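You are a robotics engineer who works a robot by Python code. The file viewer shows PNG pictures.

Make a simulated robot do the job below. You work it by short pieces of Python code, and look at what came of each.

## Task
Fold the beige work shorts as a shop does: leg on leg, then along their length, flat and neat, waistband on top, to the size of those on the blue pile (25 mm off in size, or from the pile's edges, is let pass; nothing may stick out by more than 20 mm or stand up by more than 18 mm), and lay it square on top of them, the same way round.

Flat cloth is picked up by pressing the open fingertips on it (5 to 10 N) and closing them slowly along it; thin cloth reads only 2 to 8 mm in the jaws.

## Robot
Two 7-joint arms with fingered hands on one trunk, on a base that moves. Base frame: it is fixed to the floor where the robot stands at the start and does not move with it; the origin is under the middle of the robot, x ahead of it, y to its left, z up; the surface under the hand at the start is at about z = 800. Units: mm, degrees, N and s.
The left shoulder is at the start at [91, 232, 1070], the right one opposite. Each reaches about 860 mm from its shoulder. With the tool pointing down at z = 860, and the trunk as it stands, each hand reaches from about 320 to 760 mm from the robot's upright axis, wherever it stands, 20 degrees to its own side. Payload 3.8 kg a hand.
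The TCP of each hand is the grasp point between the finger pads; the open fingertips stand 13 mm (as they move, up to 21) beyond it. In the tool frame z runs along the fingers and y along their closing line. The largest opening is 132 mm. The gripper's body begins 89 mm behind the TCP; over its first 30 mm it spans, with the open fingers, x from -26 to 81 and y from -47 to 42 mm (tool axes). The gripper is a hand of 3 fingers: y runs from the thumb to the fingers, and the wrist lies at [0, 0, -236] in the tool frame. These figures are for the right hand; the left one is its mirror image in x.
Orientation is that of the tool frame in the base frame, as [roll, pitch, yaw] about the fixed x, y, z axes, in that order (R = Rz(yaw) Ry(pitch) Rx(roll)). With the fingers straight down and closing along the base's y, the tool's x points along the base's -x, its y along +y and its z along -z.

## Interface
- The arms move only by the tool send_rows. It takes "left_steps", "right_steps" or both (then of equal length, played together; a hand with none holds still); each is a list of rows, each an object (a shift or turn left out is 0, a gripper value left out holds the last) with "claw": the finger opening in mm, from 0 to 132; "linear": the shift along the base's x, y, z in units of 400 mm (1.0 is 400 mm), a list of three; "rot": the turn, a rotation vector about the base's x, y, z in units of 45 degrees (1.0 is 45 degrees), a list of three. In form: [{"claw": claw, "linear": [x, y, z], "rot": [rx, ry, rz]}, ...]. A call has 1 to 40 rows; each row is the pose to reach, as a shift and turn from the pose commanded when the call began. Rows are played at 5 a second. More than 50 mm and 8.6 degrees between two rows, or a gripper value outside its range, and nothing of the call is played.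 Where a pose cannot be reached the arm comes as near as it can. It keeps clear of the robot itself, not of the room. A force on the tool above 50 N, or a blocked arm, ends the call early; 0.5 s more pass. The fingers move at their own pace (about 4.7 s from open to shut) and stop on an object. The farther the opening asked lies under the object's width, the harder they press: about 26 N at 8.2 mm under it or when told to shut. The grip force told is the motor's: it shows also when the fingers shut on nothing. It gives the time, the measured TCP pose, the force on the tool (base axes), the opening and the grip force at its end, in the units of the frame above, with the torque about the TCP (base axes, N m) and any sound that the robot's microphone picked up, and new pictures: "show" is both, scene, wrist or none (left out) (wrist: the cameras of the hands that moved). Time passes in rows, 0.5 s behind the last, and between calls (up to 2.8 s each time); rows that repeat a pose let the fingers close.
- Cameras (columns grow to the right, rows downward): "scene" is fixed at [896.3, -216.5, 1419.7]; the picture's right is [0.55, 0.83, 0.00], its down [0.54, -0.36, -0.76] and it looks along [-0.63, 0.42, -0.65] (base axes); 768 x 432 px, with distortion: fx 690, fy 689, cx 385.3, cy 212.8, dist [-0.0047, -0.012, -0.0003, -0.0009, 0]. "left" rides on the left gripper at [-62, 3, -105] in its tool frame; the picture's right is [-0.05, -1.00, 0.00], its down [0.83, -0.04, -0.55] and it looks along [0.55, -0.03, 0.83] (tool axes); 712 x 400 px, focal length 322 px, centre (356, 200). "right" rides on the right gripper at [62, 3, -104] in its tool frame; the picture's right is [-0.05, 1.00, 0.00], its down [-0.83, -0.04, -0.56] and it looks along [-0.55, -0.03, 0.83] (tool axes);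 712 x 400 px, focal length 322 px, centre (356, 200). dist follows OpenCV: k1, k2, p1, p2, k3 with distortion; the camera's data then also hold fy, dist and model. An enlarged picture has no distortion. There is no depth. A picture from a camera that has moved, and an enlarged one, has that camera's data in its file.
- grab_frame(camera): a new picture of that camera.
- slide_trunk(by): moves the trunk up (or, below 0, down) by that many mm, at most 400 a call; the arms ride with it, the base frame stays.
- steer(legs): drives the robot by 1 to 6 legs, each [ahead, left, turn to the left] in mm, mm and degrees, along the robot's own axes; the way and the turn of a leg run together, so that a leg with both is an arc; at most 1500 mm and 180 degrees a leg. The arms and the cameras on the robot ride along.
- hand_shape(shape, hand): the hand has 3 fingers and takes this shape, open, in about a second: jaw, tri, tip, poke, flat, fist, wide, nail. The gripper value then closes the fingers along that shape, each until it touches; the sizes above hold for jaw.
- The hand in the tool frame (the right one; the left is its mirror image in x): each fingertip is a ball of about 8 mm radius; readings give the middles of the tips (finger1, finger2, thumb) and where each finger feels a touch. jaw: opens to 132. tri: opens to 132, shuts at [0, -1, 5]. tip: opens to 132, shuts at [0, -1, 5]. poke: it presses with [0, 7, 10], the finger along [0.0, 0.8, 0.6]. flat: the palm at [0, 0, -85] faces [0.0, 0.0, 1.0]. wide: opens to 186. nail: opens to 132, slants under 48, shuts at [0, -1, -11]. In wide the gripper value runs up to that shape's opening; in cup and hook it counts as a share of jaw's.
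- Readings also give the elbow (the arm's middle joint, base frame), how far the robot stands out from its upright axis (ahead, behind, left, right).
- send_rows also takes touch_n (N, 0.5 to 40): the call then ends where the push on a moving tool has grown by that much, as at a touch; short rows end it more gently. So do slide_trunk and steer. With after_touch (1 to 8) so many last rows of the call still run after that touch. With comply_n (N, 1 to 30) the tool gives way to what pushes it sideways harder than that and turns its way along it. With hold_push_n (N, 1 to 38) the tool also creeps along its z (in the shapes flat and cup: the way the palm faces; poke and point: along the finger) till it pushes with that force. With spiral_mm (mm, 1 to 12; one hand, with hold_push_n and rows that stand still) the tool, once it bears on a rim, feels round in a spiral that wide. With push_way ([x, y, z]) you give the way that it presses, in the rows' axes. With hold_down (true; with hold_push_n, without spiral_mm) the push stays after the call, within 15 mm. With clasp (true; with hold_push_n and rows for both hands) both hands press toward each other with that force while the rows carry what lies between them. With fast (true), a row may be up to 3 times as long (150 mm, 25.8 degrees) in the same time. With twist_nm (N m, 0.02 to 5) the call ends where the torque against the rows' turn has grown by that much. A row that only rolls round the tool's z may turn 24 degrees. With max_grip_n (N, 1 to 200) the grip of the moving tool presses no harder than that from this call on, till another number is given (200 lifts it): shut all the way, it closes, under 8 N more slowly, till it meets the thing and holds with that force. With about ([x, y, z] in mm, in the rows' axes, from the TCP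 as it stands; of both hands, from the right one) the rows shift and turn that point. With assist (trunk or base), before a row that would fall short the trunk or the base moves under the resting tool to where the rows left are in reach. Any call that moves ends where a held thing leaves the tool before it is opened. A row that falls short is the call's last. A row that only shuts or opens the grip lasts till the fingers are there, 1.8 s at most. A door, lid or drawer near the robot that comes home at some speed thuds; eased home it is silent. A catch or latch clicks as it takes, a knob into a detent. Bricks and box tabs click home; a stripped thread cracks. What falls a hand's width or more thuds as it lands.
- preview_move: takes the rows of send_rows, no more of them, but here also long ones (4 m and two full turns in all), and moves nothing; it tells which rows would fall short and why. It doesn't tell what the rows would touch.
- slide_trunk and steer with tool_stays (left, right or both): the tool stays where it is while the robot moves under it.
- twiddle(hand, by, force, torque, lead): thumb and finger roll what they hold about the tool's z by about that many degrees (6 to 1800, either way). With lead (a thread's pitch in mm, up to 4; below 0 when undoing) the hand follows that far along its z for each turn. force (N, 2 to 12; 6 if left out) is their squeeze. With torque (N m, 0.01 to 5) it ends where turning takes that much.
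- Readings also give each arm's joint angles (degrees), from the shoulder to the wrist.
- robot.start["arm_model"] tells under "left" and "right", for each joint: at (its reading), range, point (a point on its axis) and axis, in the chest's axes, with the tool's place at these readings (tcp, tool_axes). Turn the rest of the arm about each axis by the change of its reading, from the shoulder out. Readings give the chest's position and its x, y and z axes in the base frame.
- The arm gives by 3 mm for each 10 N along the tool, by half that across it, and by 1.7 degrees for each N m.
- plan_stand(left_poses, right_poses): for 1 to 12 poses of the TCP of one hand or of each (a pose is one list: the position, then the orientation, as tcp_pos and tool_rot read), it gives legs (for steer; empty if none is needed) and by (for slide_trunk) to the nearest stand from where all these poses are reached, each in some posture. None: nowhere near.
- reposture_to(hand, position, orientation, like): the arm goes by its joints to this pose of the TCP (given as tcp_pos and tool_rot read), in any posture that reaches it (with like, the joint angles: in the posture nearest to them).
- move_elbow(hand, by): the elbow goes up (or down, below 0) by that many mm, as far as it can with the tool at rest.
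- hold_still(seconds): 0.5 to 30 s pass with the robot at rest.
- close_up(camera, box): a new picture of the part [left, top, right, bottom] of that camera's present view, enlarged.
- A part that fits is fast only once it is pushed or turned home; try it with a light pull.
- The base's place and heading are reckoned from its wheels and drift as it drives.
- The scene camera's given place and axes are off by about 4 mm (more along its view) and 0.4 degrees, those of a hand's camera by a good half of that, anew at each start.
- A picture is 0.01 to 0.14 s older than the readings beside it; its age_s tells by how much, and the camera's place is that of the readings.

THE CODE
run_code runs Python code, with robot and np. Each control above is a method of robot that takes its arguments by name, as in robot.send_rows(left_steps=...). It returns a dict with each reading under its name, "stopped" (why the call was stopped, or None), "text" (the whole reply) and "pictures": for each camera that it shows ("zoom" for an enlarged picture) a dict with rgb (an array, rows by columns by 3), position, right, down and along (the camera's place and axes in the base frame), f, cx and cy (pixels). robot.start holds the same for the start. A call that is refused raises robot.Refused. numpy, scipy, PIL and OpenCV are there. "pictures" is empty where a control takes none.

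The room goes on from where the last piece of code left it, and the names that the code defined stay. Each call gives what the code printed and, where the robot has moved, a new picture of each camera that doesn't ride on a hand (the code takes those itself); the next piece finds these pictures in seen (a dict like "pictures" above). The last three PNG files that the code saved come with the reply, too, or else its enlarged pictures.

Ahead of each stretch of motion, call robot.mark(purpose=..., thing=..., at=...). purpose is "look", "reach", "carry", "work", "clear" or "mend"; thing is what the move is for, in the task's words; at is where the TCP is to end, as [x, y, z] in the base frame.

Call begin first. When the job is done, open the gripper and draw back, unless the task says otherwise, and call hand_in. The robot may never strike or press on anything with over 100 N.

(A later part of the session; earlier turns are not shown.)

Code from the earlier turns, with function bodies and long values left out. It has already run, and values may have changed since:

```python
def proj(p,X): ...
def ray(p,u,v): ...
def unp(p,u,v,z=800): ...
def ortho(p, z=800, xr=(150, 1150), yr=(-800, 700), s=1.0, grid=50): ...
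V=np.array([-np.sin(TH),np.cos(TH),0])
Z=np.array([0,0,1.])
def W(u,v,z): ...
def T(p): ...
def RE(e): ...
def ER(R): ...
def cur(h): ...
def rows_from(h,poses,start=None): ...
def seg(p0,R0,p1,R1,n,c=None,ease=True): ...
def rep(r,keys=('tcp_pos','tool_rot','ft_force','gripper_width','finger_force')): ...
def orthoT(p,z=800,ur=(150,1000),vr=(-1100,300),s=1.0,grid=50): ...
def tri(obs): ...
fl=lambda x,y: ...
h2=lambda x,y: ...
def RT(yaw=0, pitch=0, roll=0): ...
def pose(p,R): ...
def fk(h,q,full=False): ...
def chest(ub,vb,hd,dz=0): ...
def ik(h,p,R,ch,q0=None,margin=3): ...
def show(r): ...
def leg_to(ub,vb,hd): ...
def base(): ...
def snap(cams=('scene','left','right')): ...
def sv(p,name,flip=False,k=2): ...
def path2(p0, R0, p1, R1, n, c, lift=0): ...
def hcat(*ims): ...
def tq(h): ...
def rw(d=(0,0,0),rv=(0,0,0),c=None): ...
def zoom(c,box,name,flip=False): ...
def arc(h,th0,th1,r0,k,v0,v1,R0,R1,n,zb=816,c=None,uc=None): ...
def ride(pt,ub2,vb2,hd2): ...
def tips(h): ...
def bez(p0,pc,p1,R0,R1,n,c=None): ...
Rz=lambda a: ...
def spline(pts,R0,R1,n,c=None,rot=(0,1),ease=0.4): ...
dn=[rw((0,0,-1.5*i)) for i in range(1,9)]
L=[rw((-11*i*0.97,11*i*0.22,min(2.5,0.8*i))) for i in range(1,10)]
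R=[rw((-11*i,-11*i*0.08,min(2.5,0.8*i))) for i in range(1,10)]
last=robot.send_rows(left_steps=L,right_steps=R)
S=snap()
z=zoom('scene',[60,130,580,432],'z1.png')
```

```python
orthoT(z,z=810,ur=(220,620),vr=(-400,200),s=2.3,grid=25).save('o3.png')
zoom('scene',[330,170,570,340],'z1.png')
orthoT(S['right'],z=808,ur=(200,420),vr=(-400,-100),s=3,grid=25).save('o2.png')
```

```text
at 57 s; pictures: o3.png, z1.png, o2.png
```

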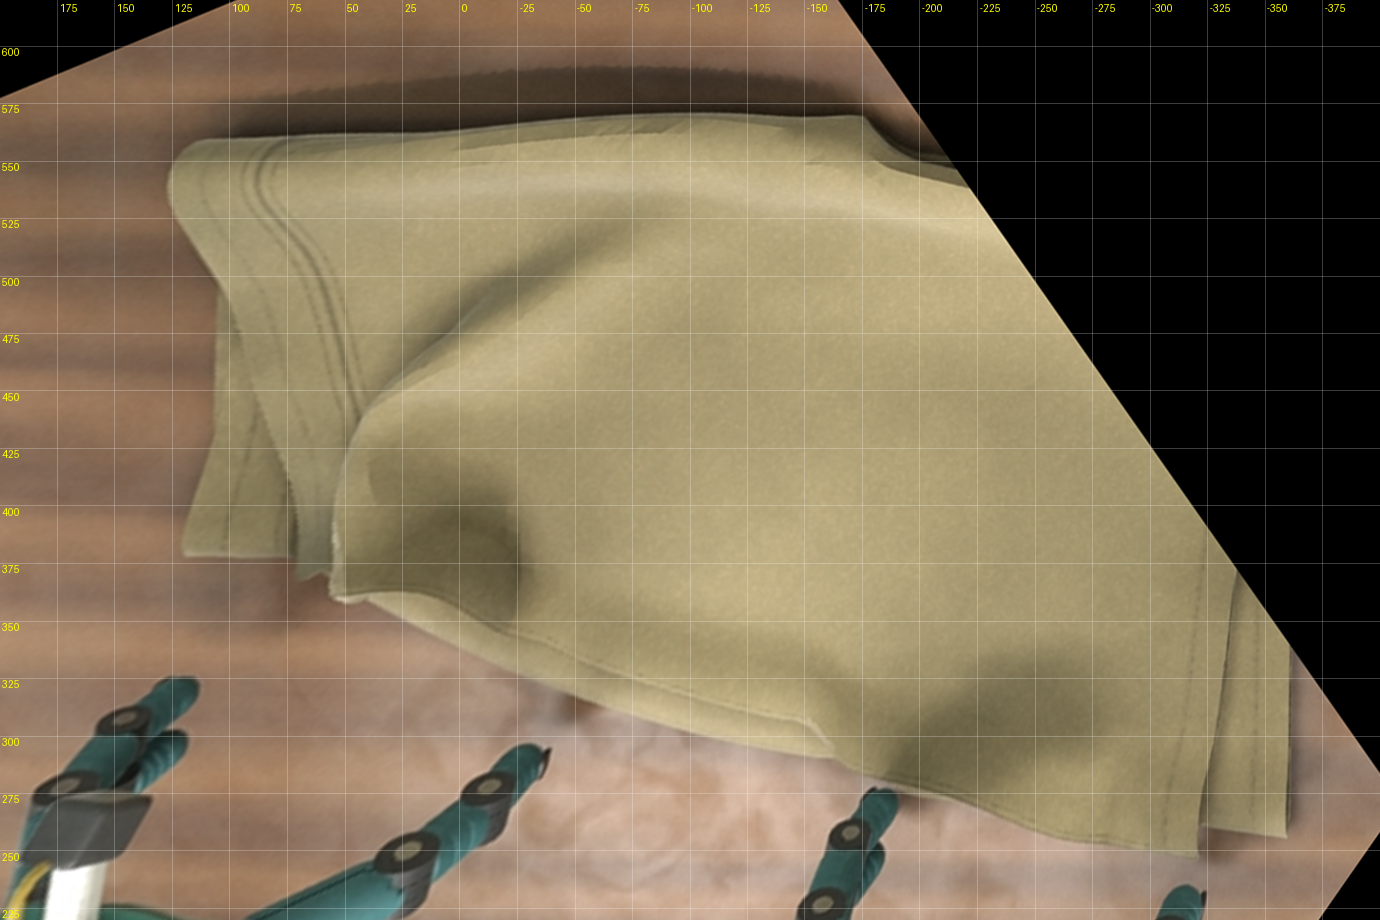

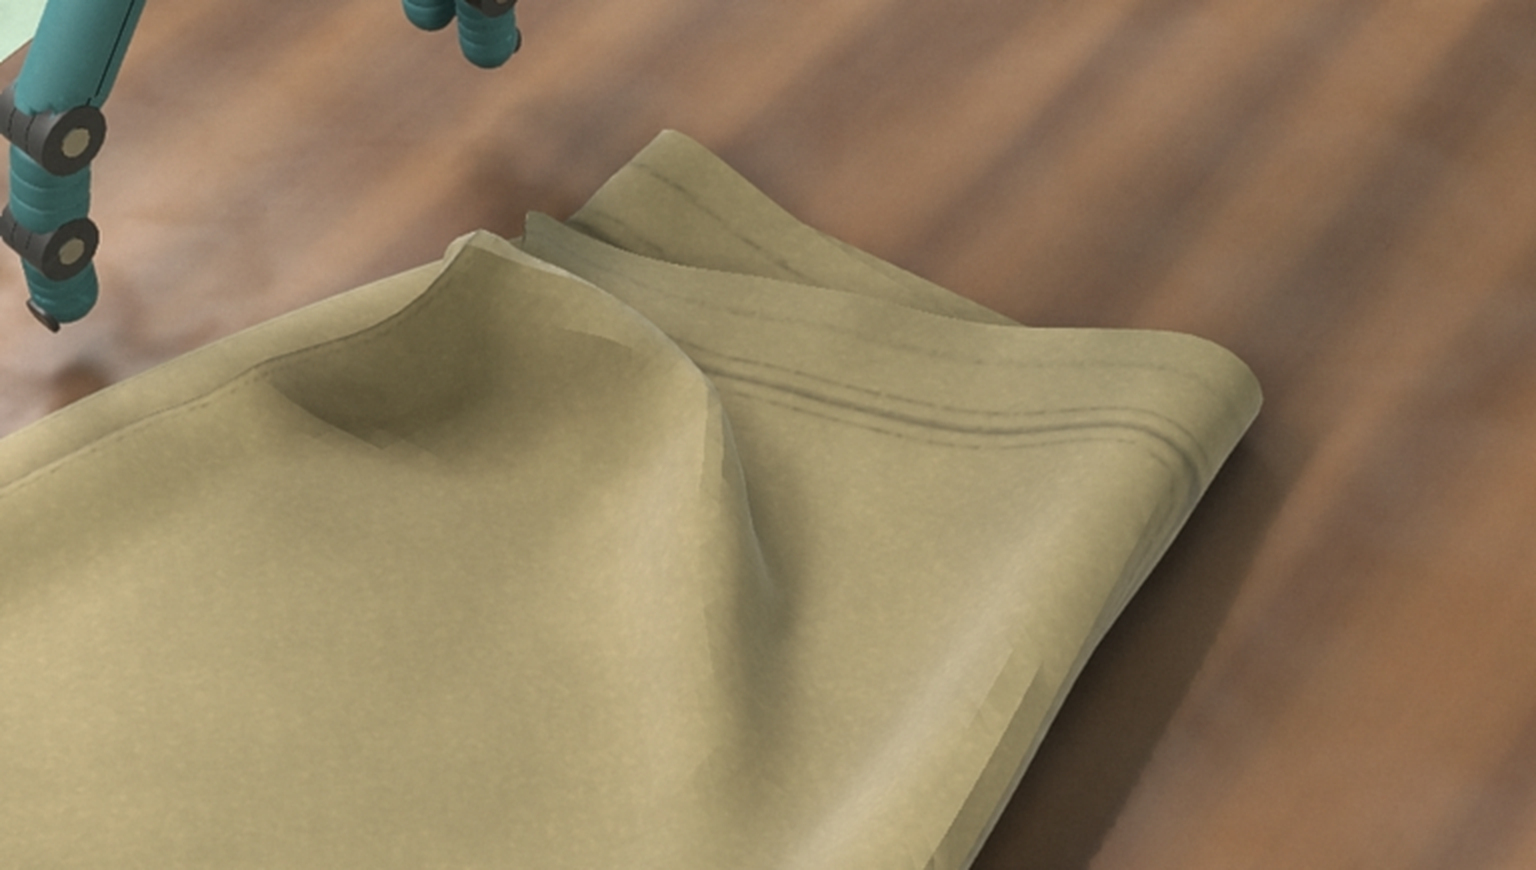

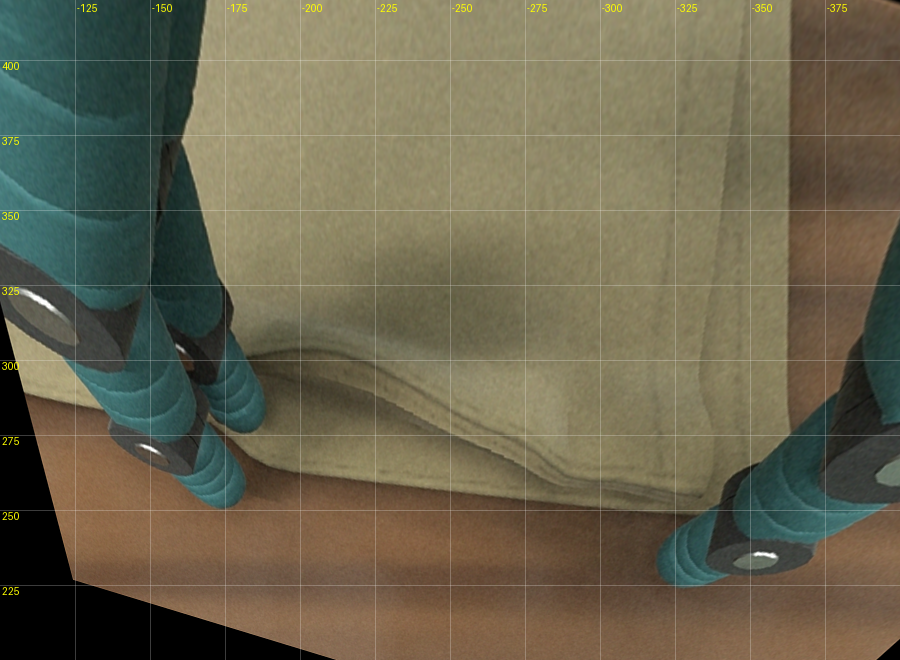

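```python
pR,RR=cur('right');pL,RL=cur('left')
RsL=Rz(-6)*RT(0,0,-7); RsR=Rz(-8)*RT(0,0,7)
sL=W(396,54,808+8+1)-RsL.apply([0,68.3,5]); sR=W(274,-319,807+8+1)-RsR.apply([0,-68.5,3.7])
B_L=spline([pL,(pL+sL)/2+Z*45,sL+Z*32+V*3,sL],RL,RsL,9,c=120,rot=(0,0.75)); B_R=spline([pR,(pR+sR)/2+Z*22,sR+Z*18,sR],RR,RsR,9,c=120,rot=(0,0.6))
for a,b in zip(B_L,B_R): print(T(a[0]+a[1].apply([0,68.3,5])),T(a[0]+a[1].apply([0,-68.3,3.7])),'|',T(b[0]+b[1].apply([0,68.3,5])),T(b[0]+b[1].apply([0,-68.3,3.7])))
rL=rows_from('left',B_L);rR=rows_from('right',B_R)
tx=robot.preview_move(left_steps=rL,right_steps=rR)['text']; print(tx.split('\n')[0])
if tx.startswith('every'):
    robot.mark(purpose='mend',thing='draw the pleats out of the top leg of the beige work shorts',at=list(map(float,sL)))
    last=robot.send_rows(left_steps=rL,right_steps=rR); rep(last);print(tq('left'),tq('right'))
    S=snap(); z=zoom('scene',[60,130,580,432],'z1.png'); sv(S['left'],'l.png'); sv(S['right'],'r.png',True)
```

```text
[332.5  91.1 848. ] [301.6 -41.3 834.9] | [ 266.4 -186.8  828.6] [ 235.5 -319.9  826.2]
[339.4  86.8 858.5] [311.3 -46.7 850.7] | [ 268.6 -186.3  836.9] [ 240.3 -319.9  831.5]
[349.1  81.2 867.7] [324.  -53.1 865.7] | [ 272.1 -185.8  844.9] [ 246.8 -319.8  836.3]
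[362.6  74.1 871.5] [340.7 -60.7 875.4] | [ 277.8 -185.3  850.8] [ 255.5 -319.5  839.1]
[379.3  66.1 867.1] [360.5 -68.9 876.7] | [ 285.6 -184.7  852.7] [ 265.9 -319.1  838.3]
[393.   59.2 855.8] [377.  -75.7 870.5] | [ 292.4 -184.4  849.9] [ 273.5 -318.8  834.6]
[398.4  55.4 841.5] [384.3 -79.3 859.4] | [ 294.8 -184.3  843.9] [ 275.9 -318.7  828.5]
[398.1  54.3 828.1] [383.9 -80.4 846. ] | [ 294.2 -184.3  837.1] [ 275.3 -318.8  821.8]
[396.  54. 817.] [381.8 -80.7 834.9] | [ 292.9 -184.4  831.4] [ 274.  -318.8  816. ]
every row is in reach
t 59.2 stopped None
left uvz [388.3 -12.9 829.6] tcp_pos=[366.5, 129.0, 829.6] tool_rot=[-173.3, -0.2, -164.6] ft_force=[0.0, 0.3, 0.5] gripper_width=119.5 finger_force=0.0
right uvz [ 283.1 -251.7  828.1] tcp_pos=[355.2, -131.7, 828.1] tool_rot=[173.0, 0.1, -167.0] ft_force=[0.4, 0.0, 0.7] gripper_width=119.0 finger_force=0.0
('F', array([0.1, 0.3, 0.5]), 'tau(mNm)', array([-37.3,  14.5,   0. ])) ('F', array([ 0.4, -0.1,  0.7]), 'tau(mNm)', array([-9.3,  3.6, 30. ]))
at 59 s; pictures: scene, z1.png, l.png, r.png
```

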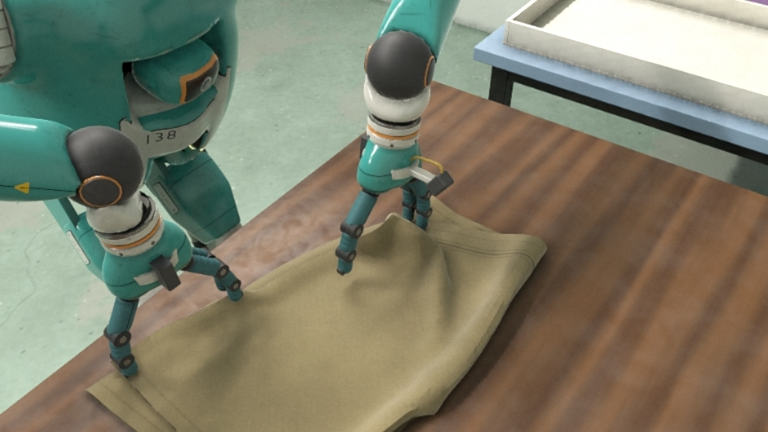

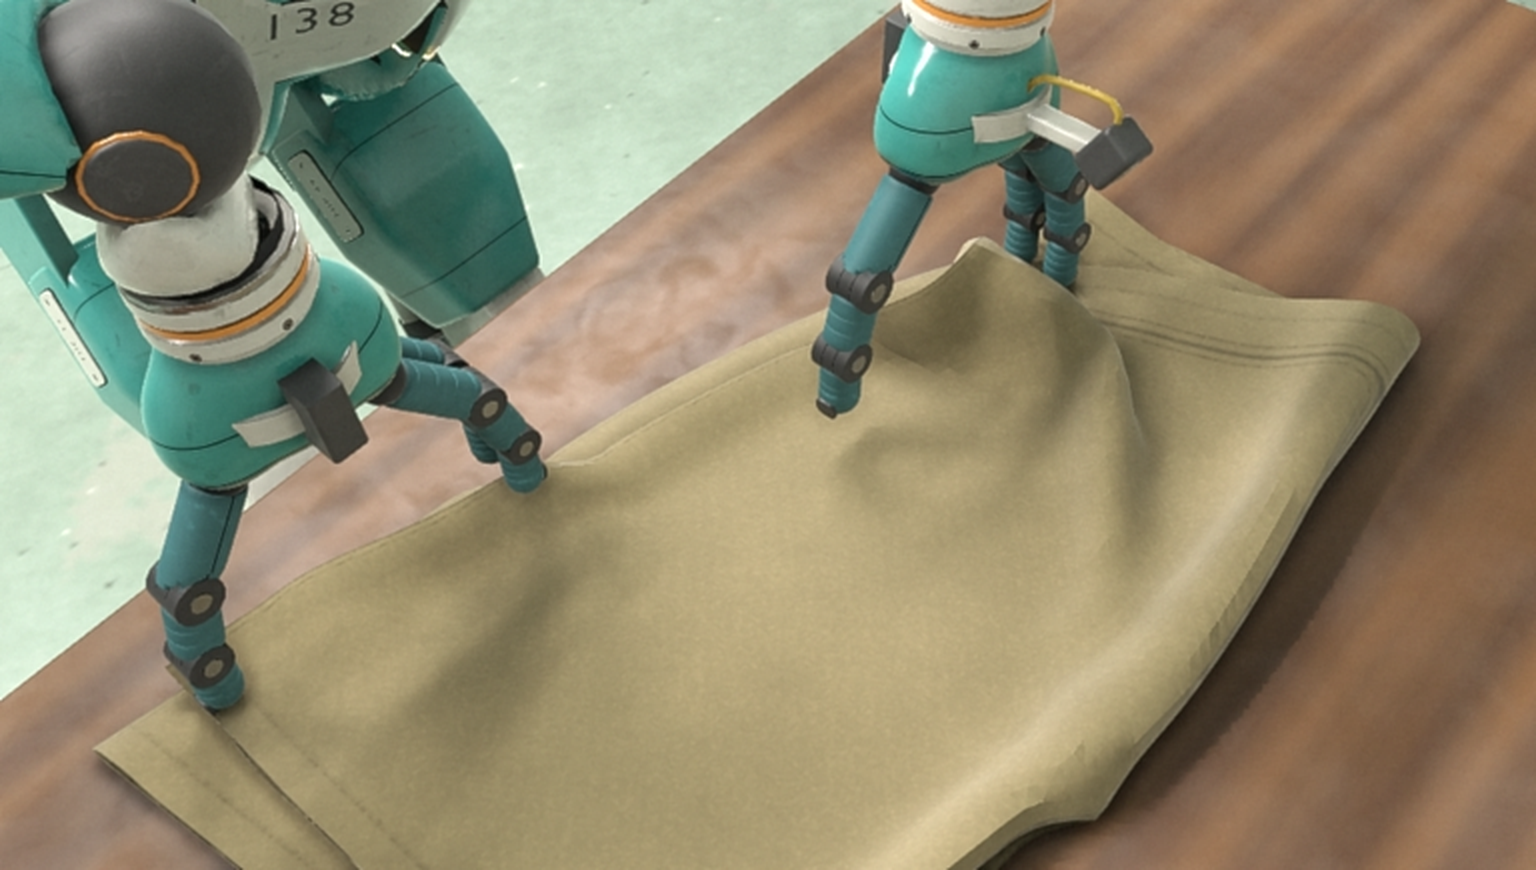

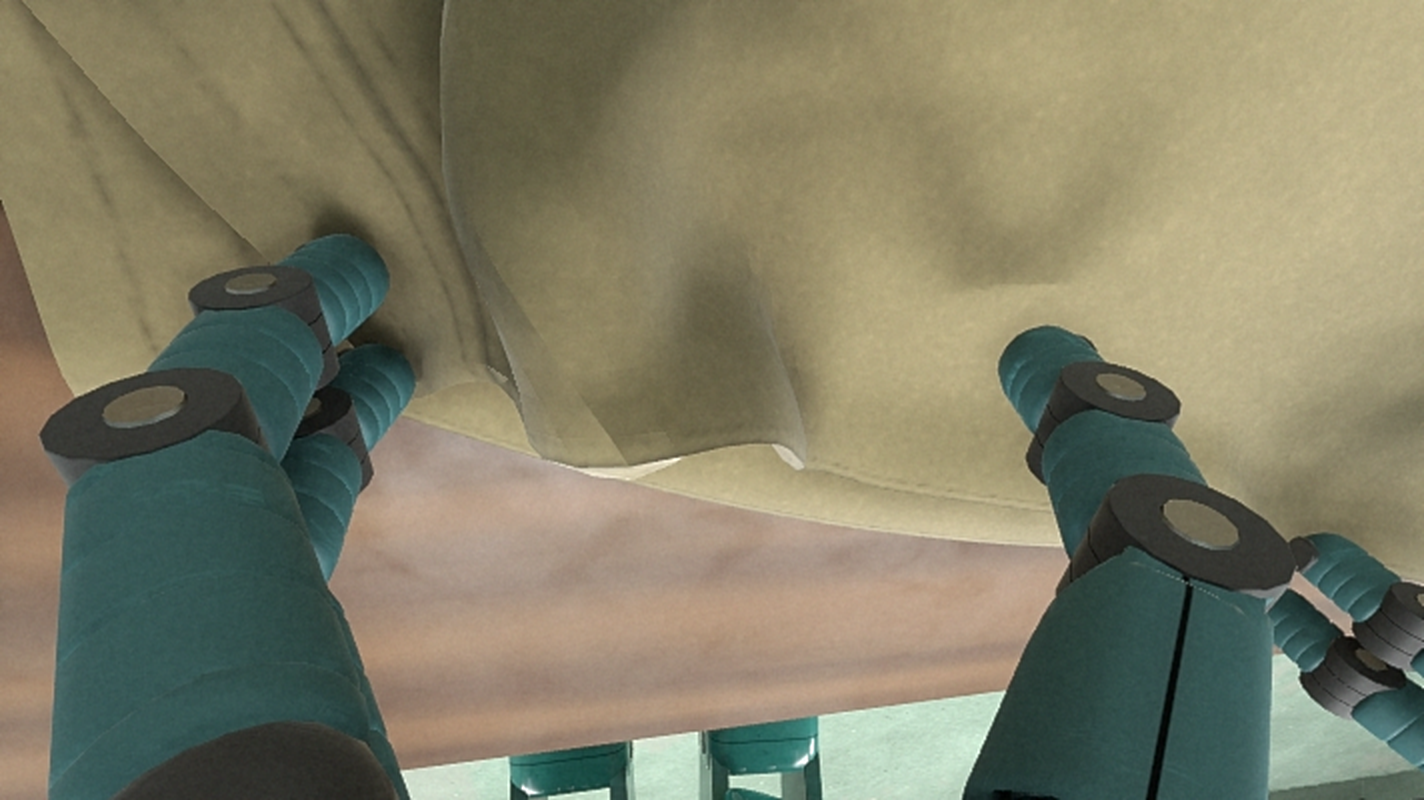

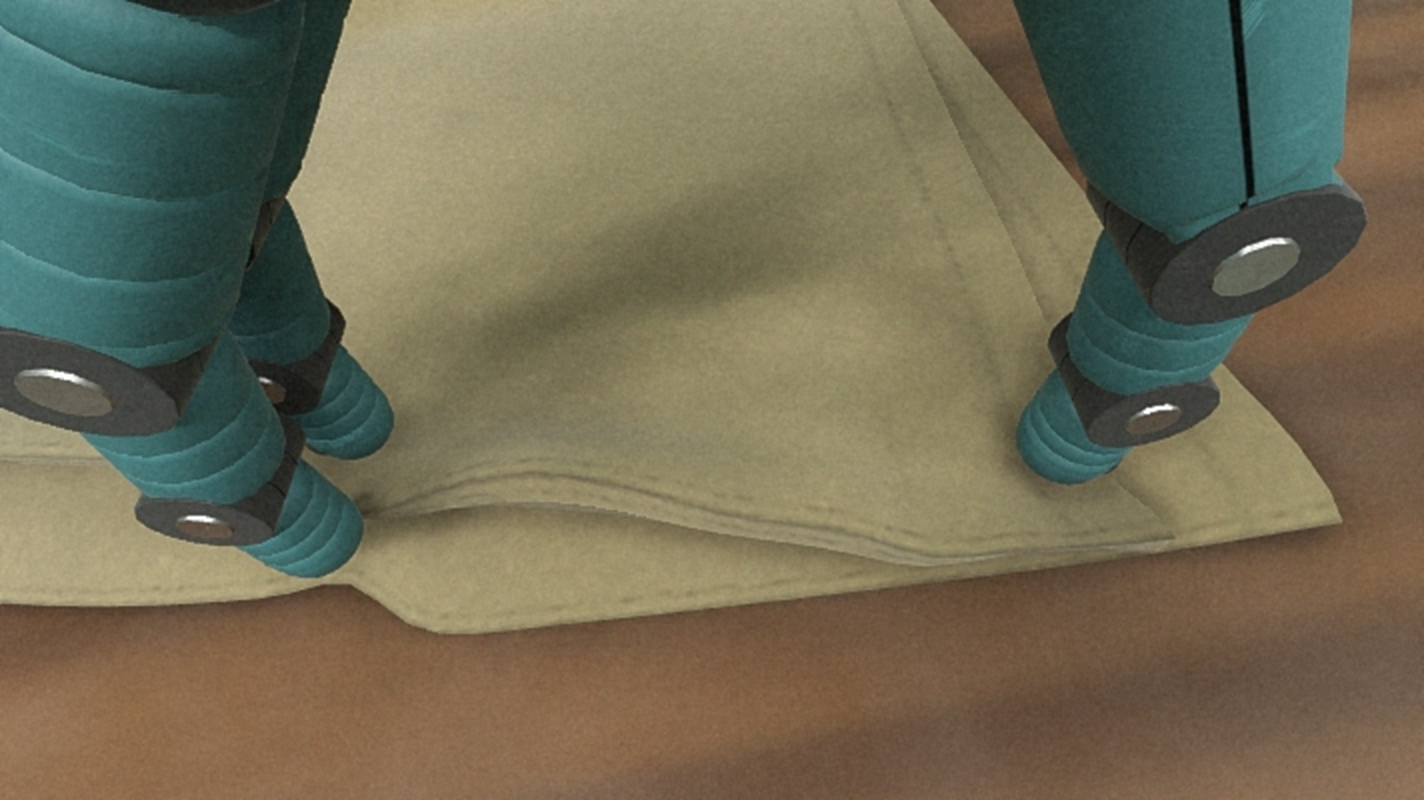

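```python
L=[rw((0,0,-1))]+[rw((0.6*i,5*i,-1)) for i in range(1,7)]
R=[rw((0,0,-1))]+[rw((0,-3*i,-1)) for i in range(1,7)]
last=robot.send_rows(left_steps=L,right_steps=R,hold_push_n=2); rep(last);print(tq('left'),tq('right'))
S=snap(); z=zoom('scene',[60,130,580,432],'z1.png'); sv(S['left'],'l.png'); sv(S['right'],'r.png',True)
```

```text
t 61.1 stopped None
left uvz [391.9  17.  826.3] tcp_pos=[358.9, 158.2, 826.3] tool_rot=[-173.4, -0.1, -164.7] ft_force=[0.4, -1.4, 2.7] gripper_width=118.8 finger_force=0.0
right uvz [ 283.3 -269.6  825.8] tcp_pos=[361.9, -148.3, 825.8] tool_rot=[173.2, 0.1, -167.0] ft_force=[-0.1, 1.6, 3.0] gripper_width=120.2 finger_force=0.0
('F', array([-0.1, -1.4,  2.7]), 'tau(mNm)', array([121.1, -47.2, -20. ])) ('F', array([0.5, 1.5, 3. ]), 'tau(mNm)', array([-139.8,   54.5,   20. ]))
at 61 s; pictures: scene, z1.png, l.png, r.png
```

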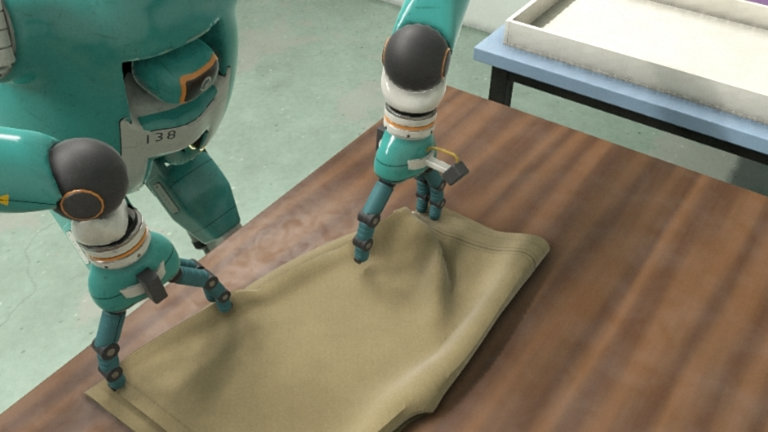

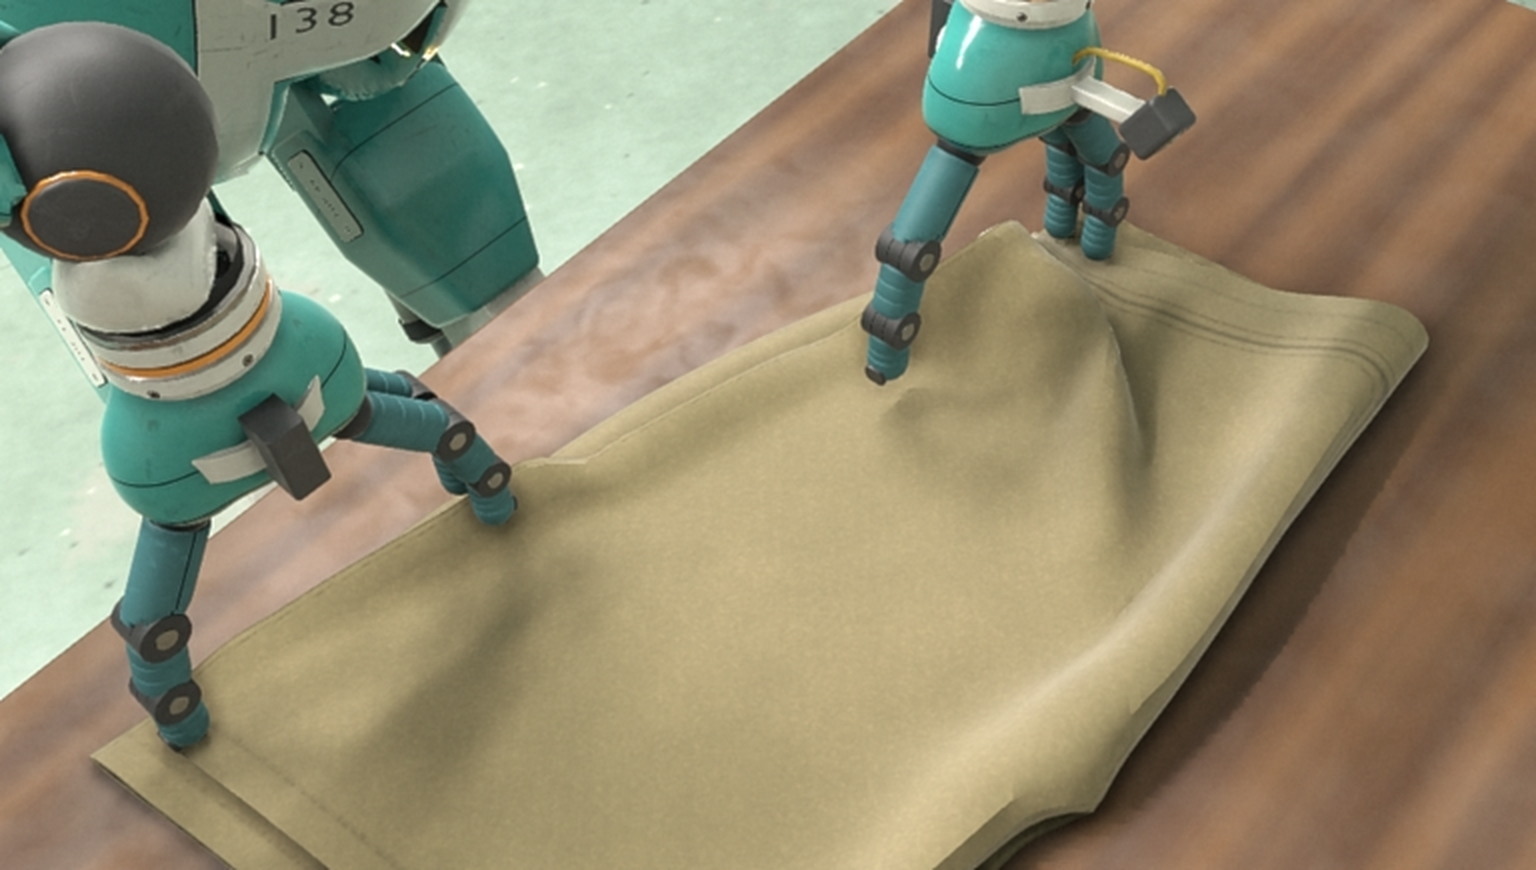

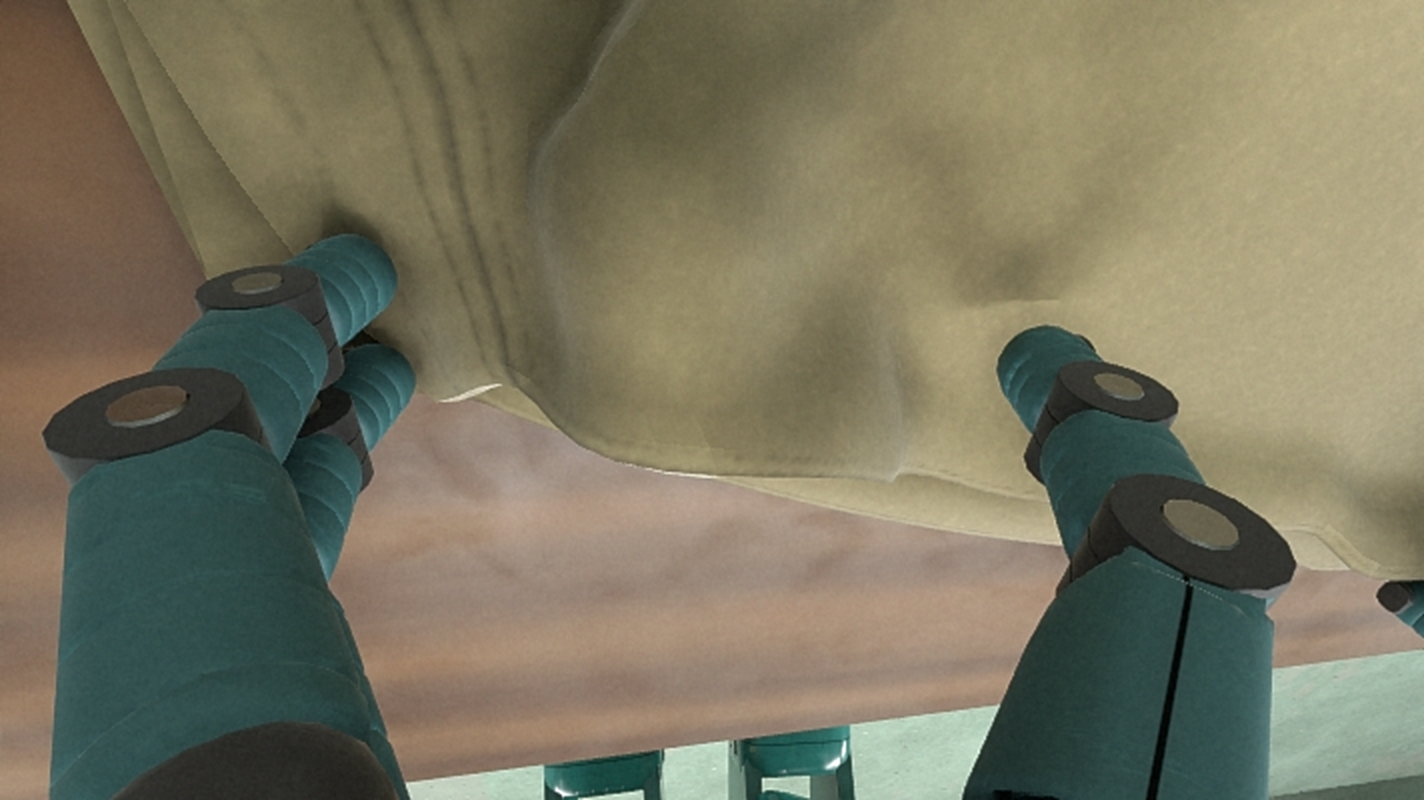

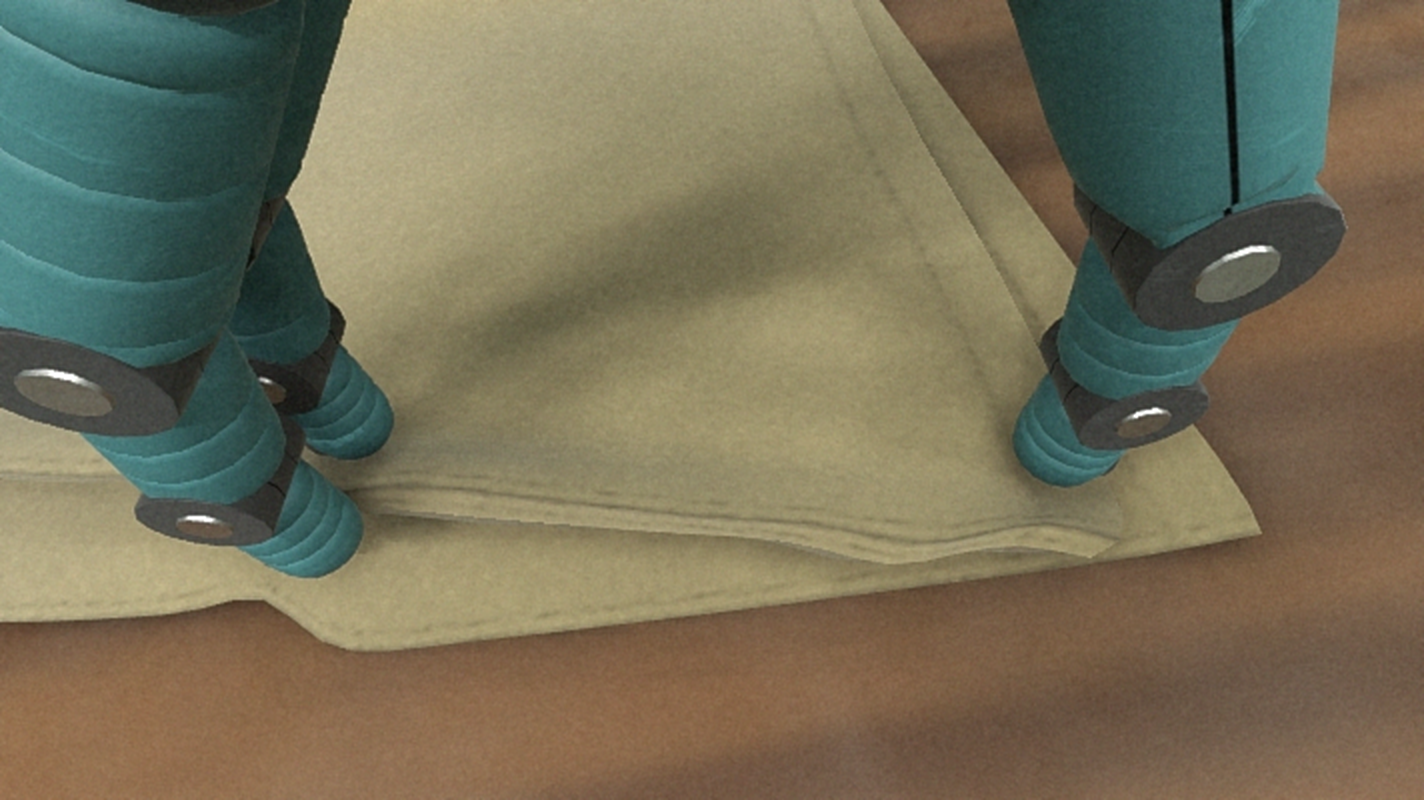

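```python
zoom('right',[60,80,280,220],'z1.png',True); zoom('scene',[70,300,270,432],'z2.png')
orthoT(z,z=810,ur=(220,620),vr=(-400,200),s=2.3,grid=25).save('o3.png')
```

```text
at 61 s; pictures: z1.png, z2.png, o3.png
```

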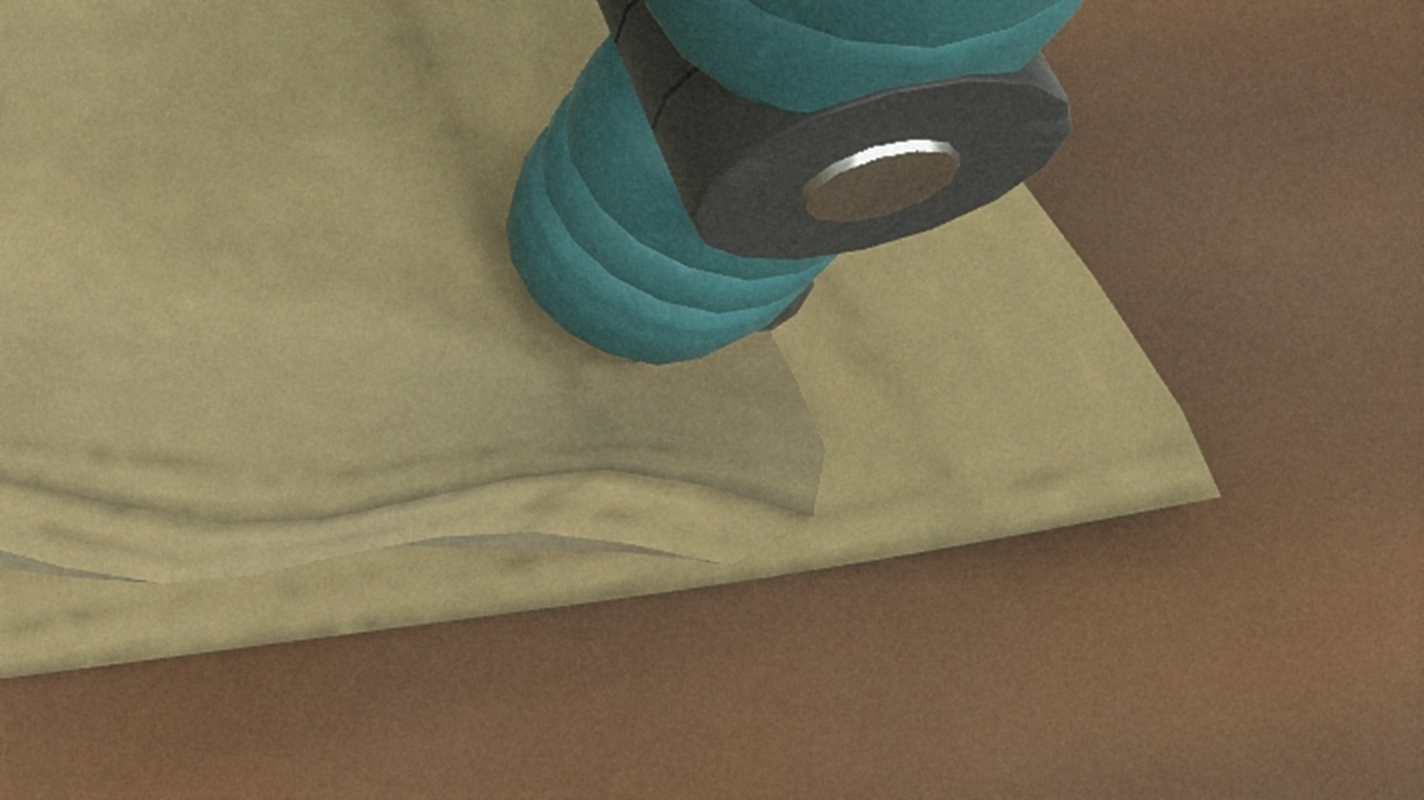

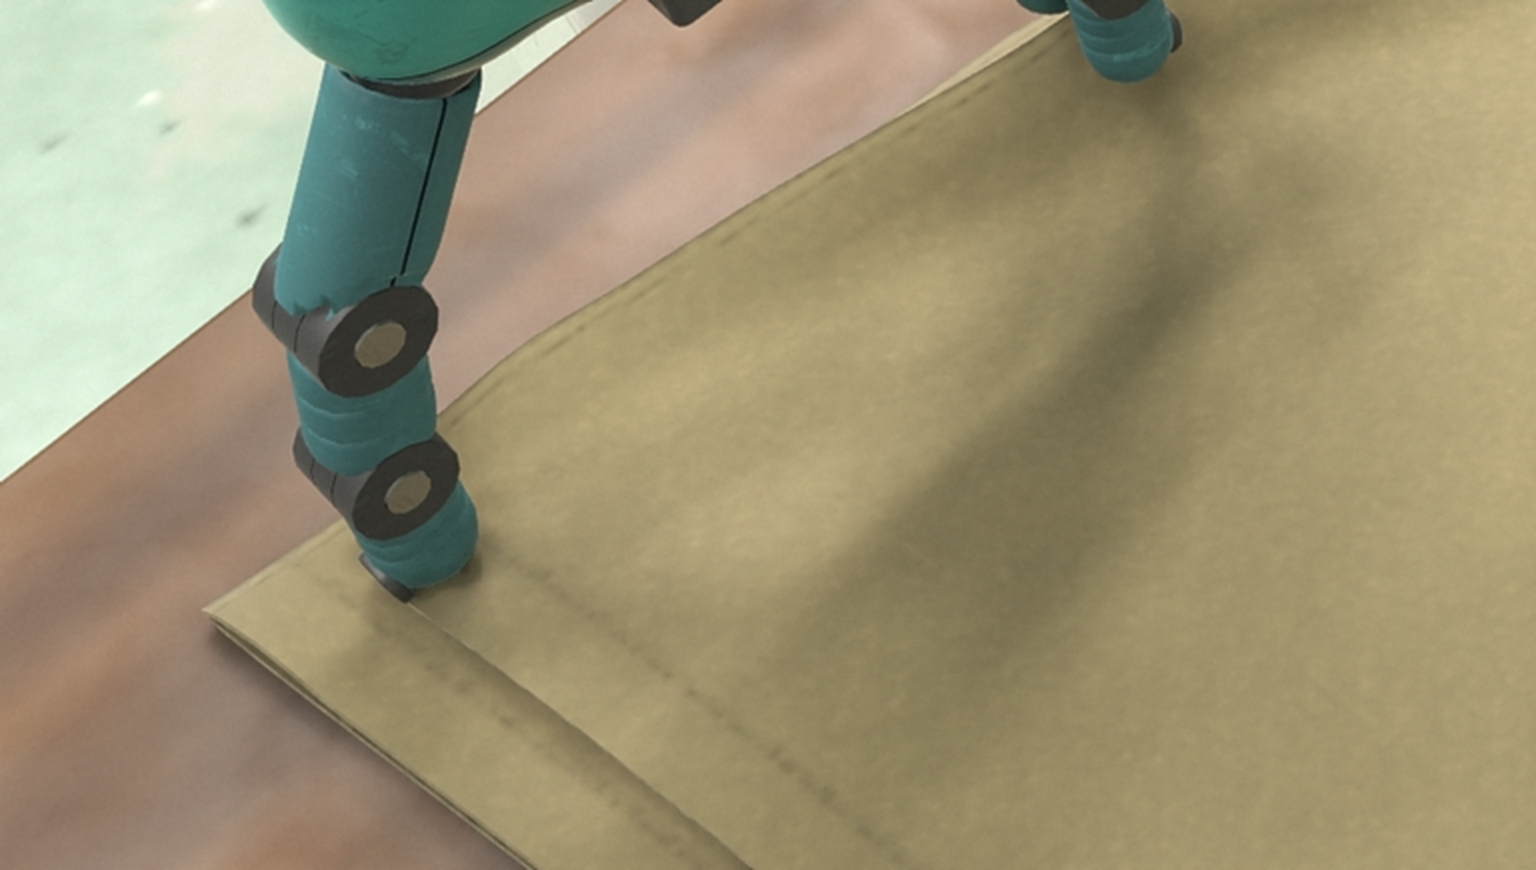

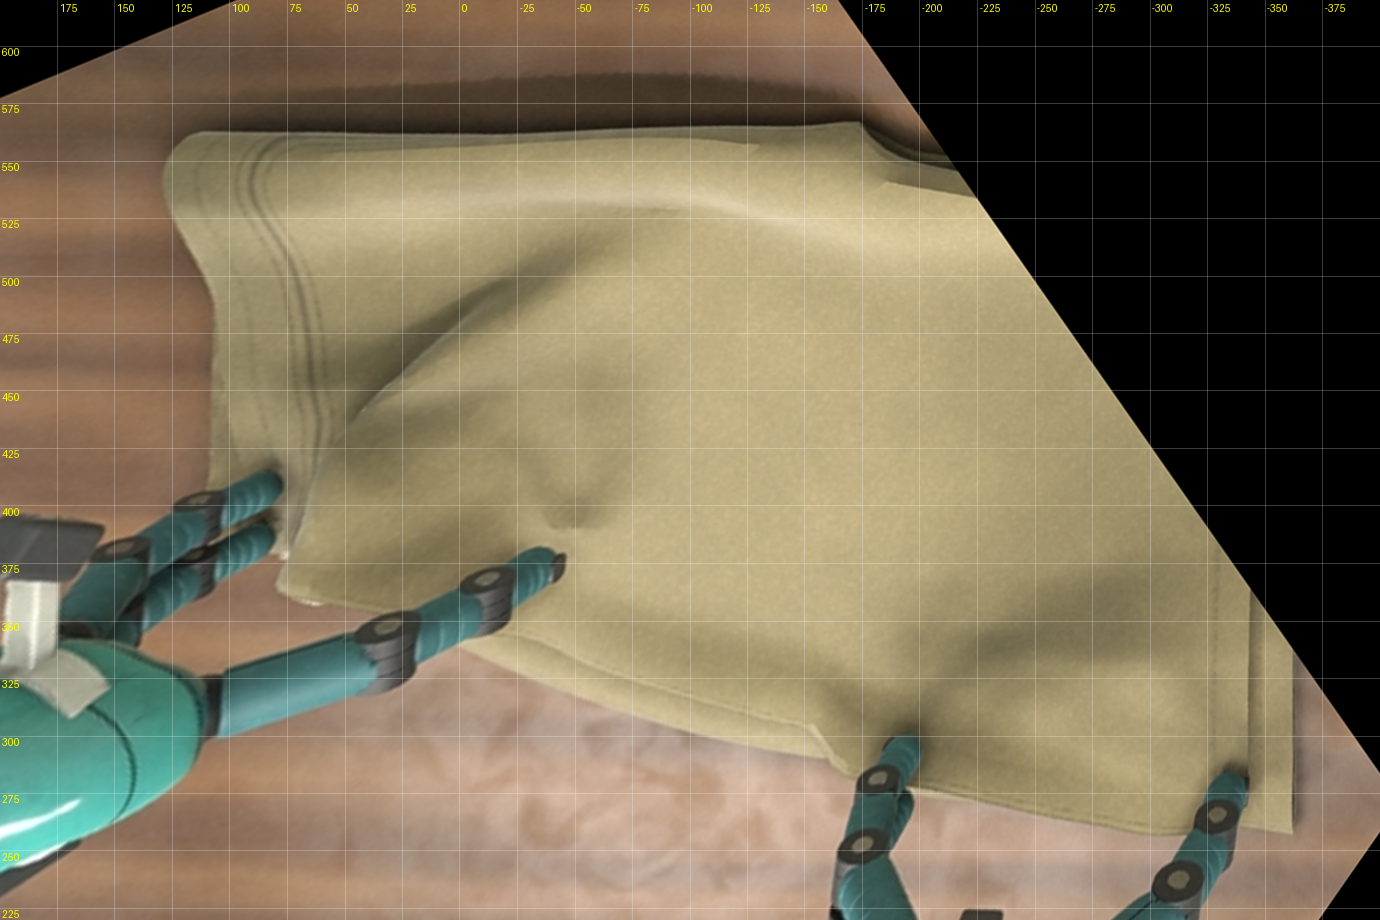

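```python
L=[rw((0.2*i,3.4*i,0)) for i in range(1,7)]
R=[rw((0,-2.6*i,0)) for i in range(1,7)]
last=robot.send_rows(left_steps=L,right_steps=R,hold_push_n=2.5); rep(last);print(tq('left'),tq('right'))
S=snap(); z=zoom('scene',[60,130,580,432],'z1.png'); sv(S['left'],'l.png'); sv(S['right'],'r.png',True)
```

```text
t 62.8 stopped None
left uvz [393.2  37.8 825.8] tcp_pos=[352.6, 178.0, 825.8] tool_rot=[-173.5, -0.1, -164.6] ft_force=[0.4, -1.0, 2.7] gripper_width=119.5 finger_force=0.1
right uvz [ 283.3 -284.7  824.8] tcp_pos=[367.4, -162.3, 824.8] tool_rot=[173.1, 0.2, -167.0] ft_force=[-0.5, 2.0, 2.7] gripper_width=118.8 finger_force=0.0
('F', array([ 0. , -1.1,  2.7]), 'tau(mNm)', array([156.3, -39.5, -20. ])) ('F', array([0.3, 2. , 2.7]), 'tau(mNm)', array([-145. ,   13.6,   10. ]))
at 63 s; pictures: scene, z1.png, l.png, r.png
```

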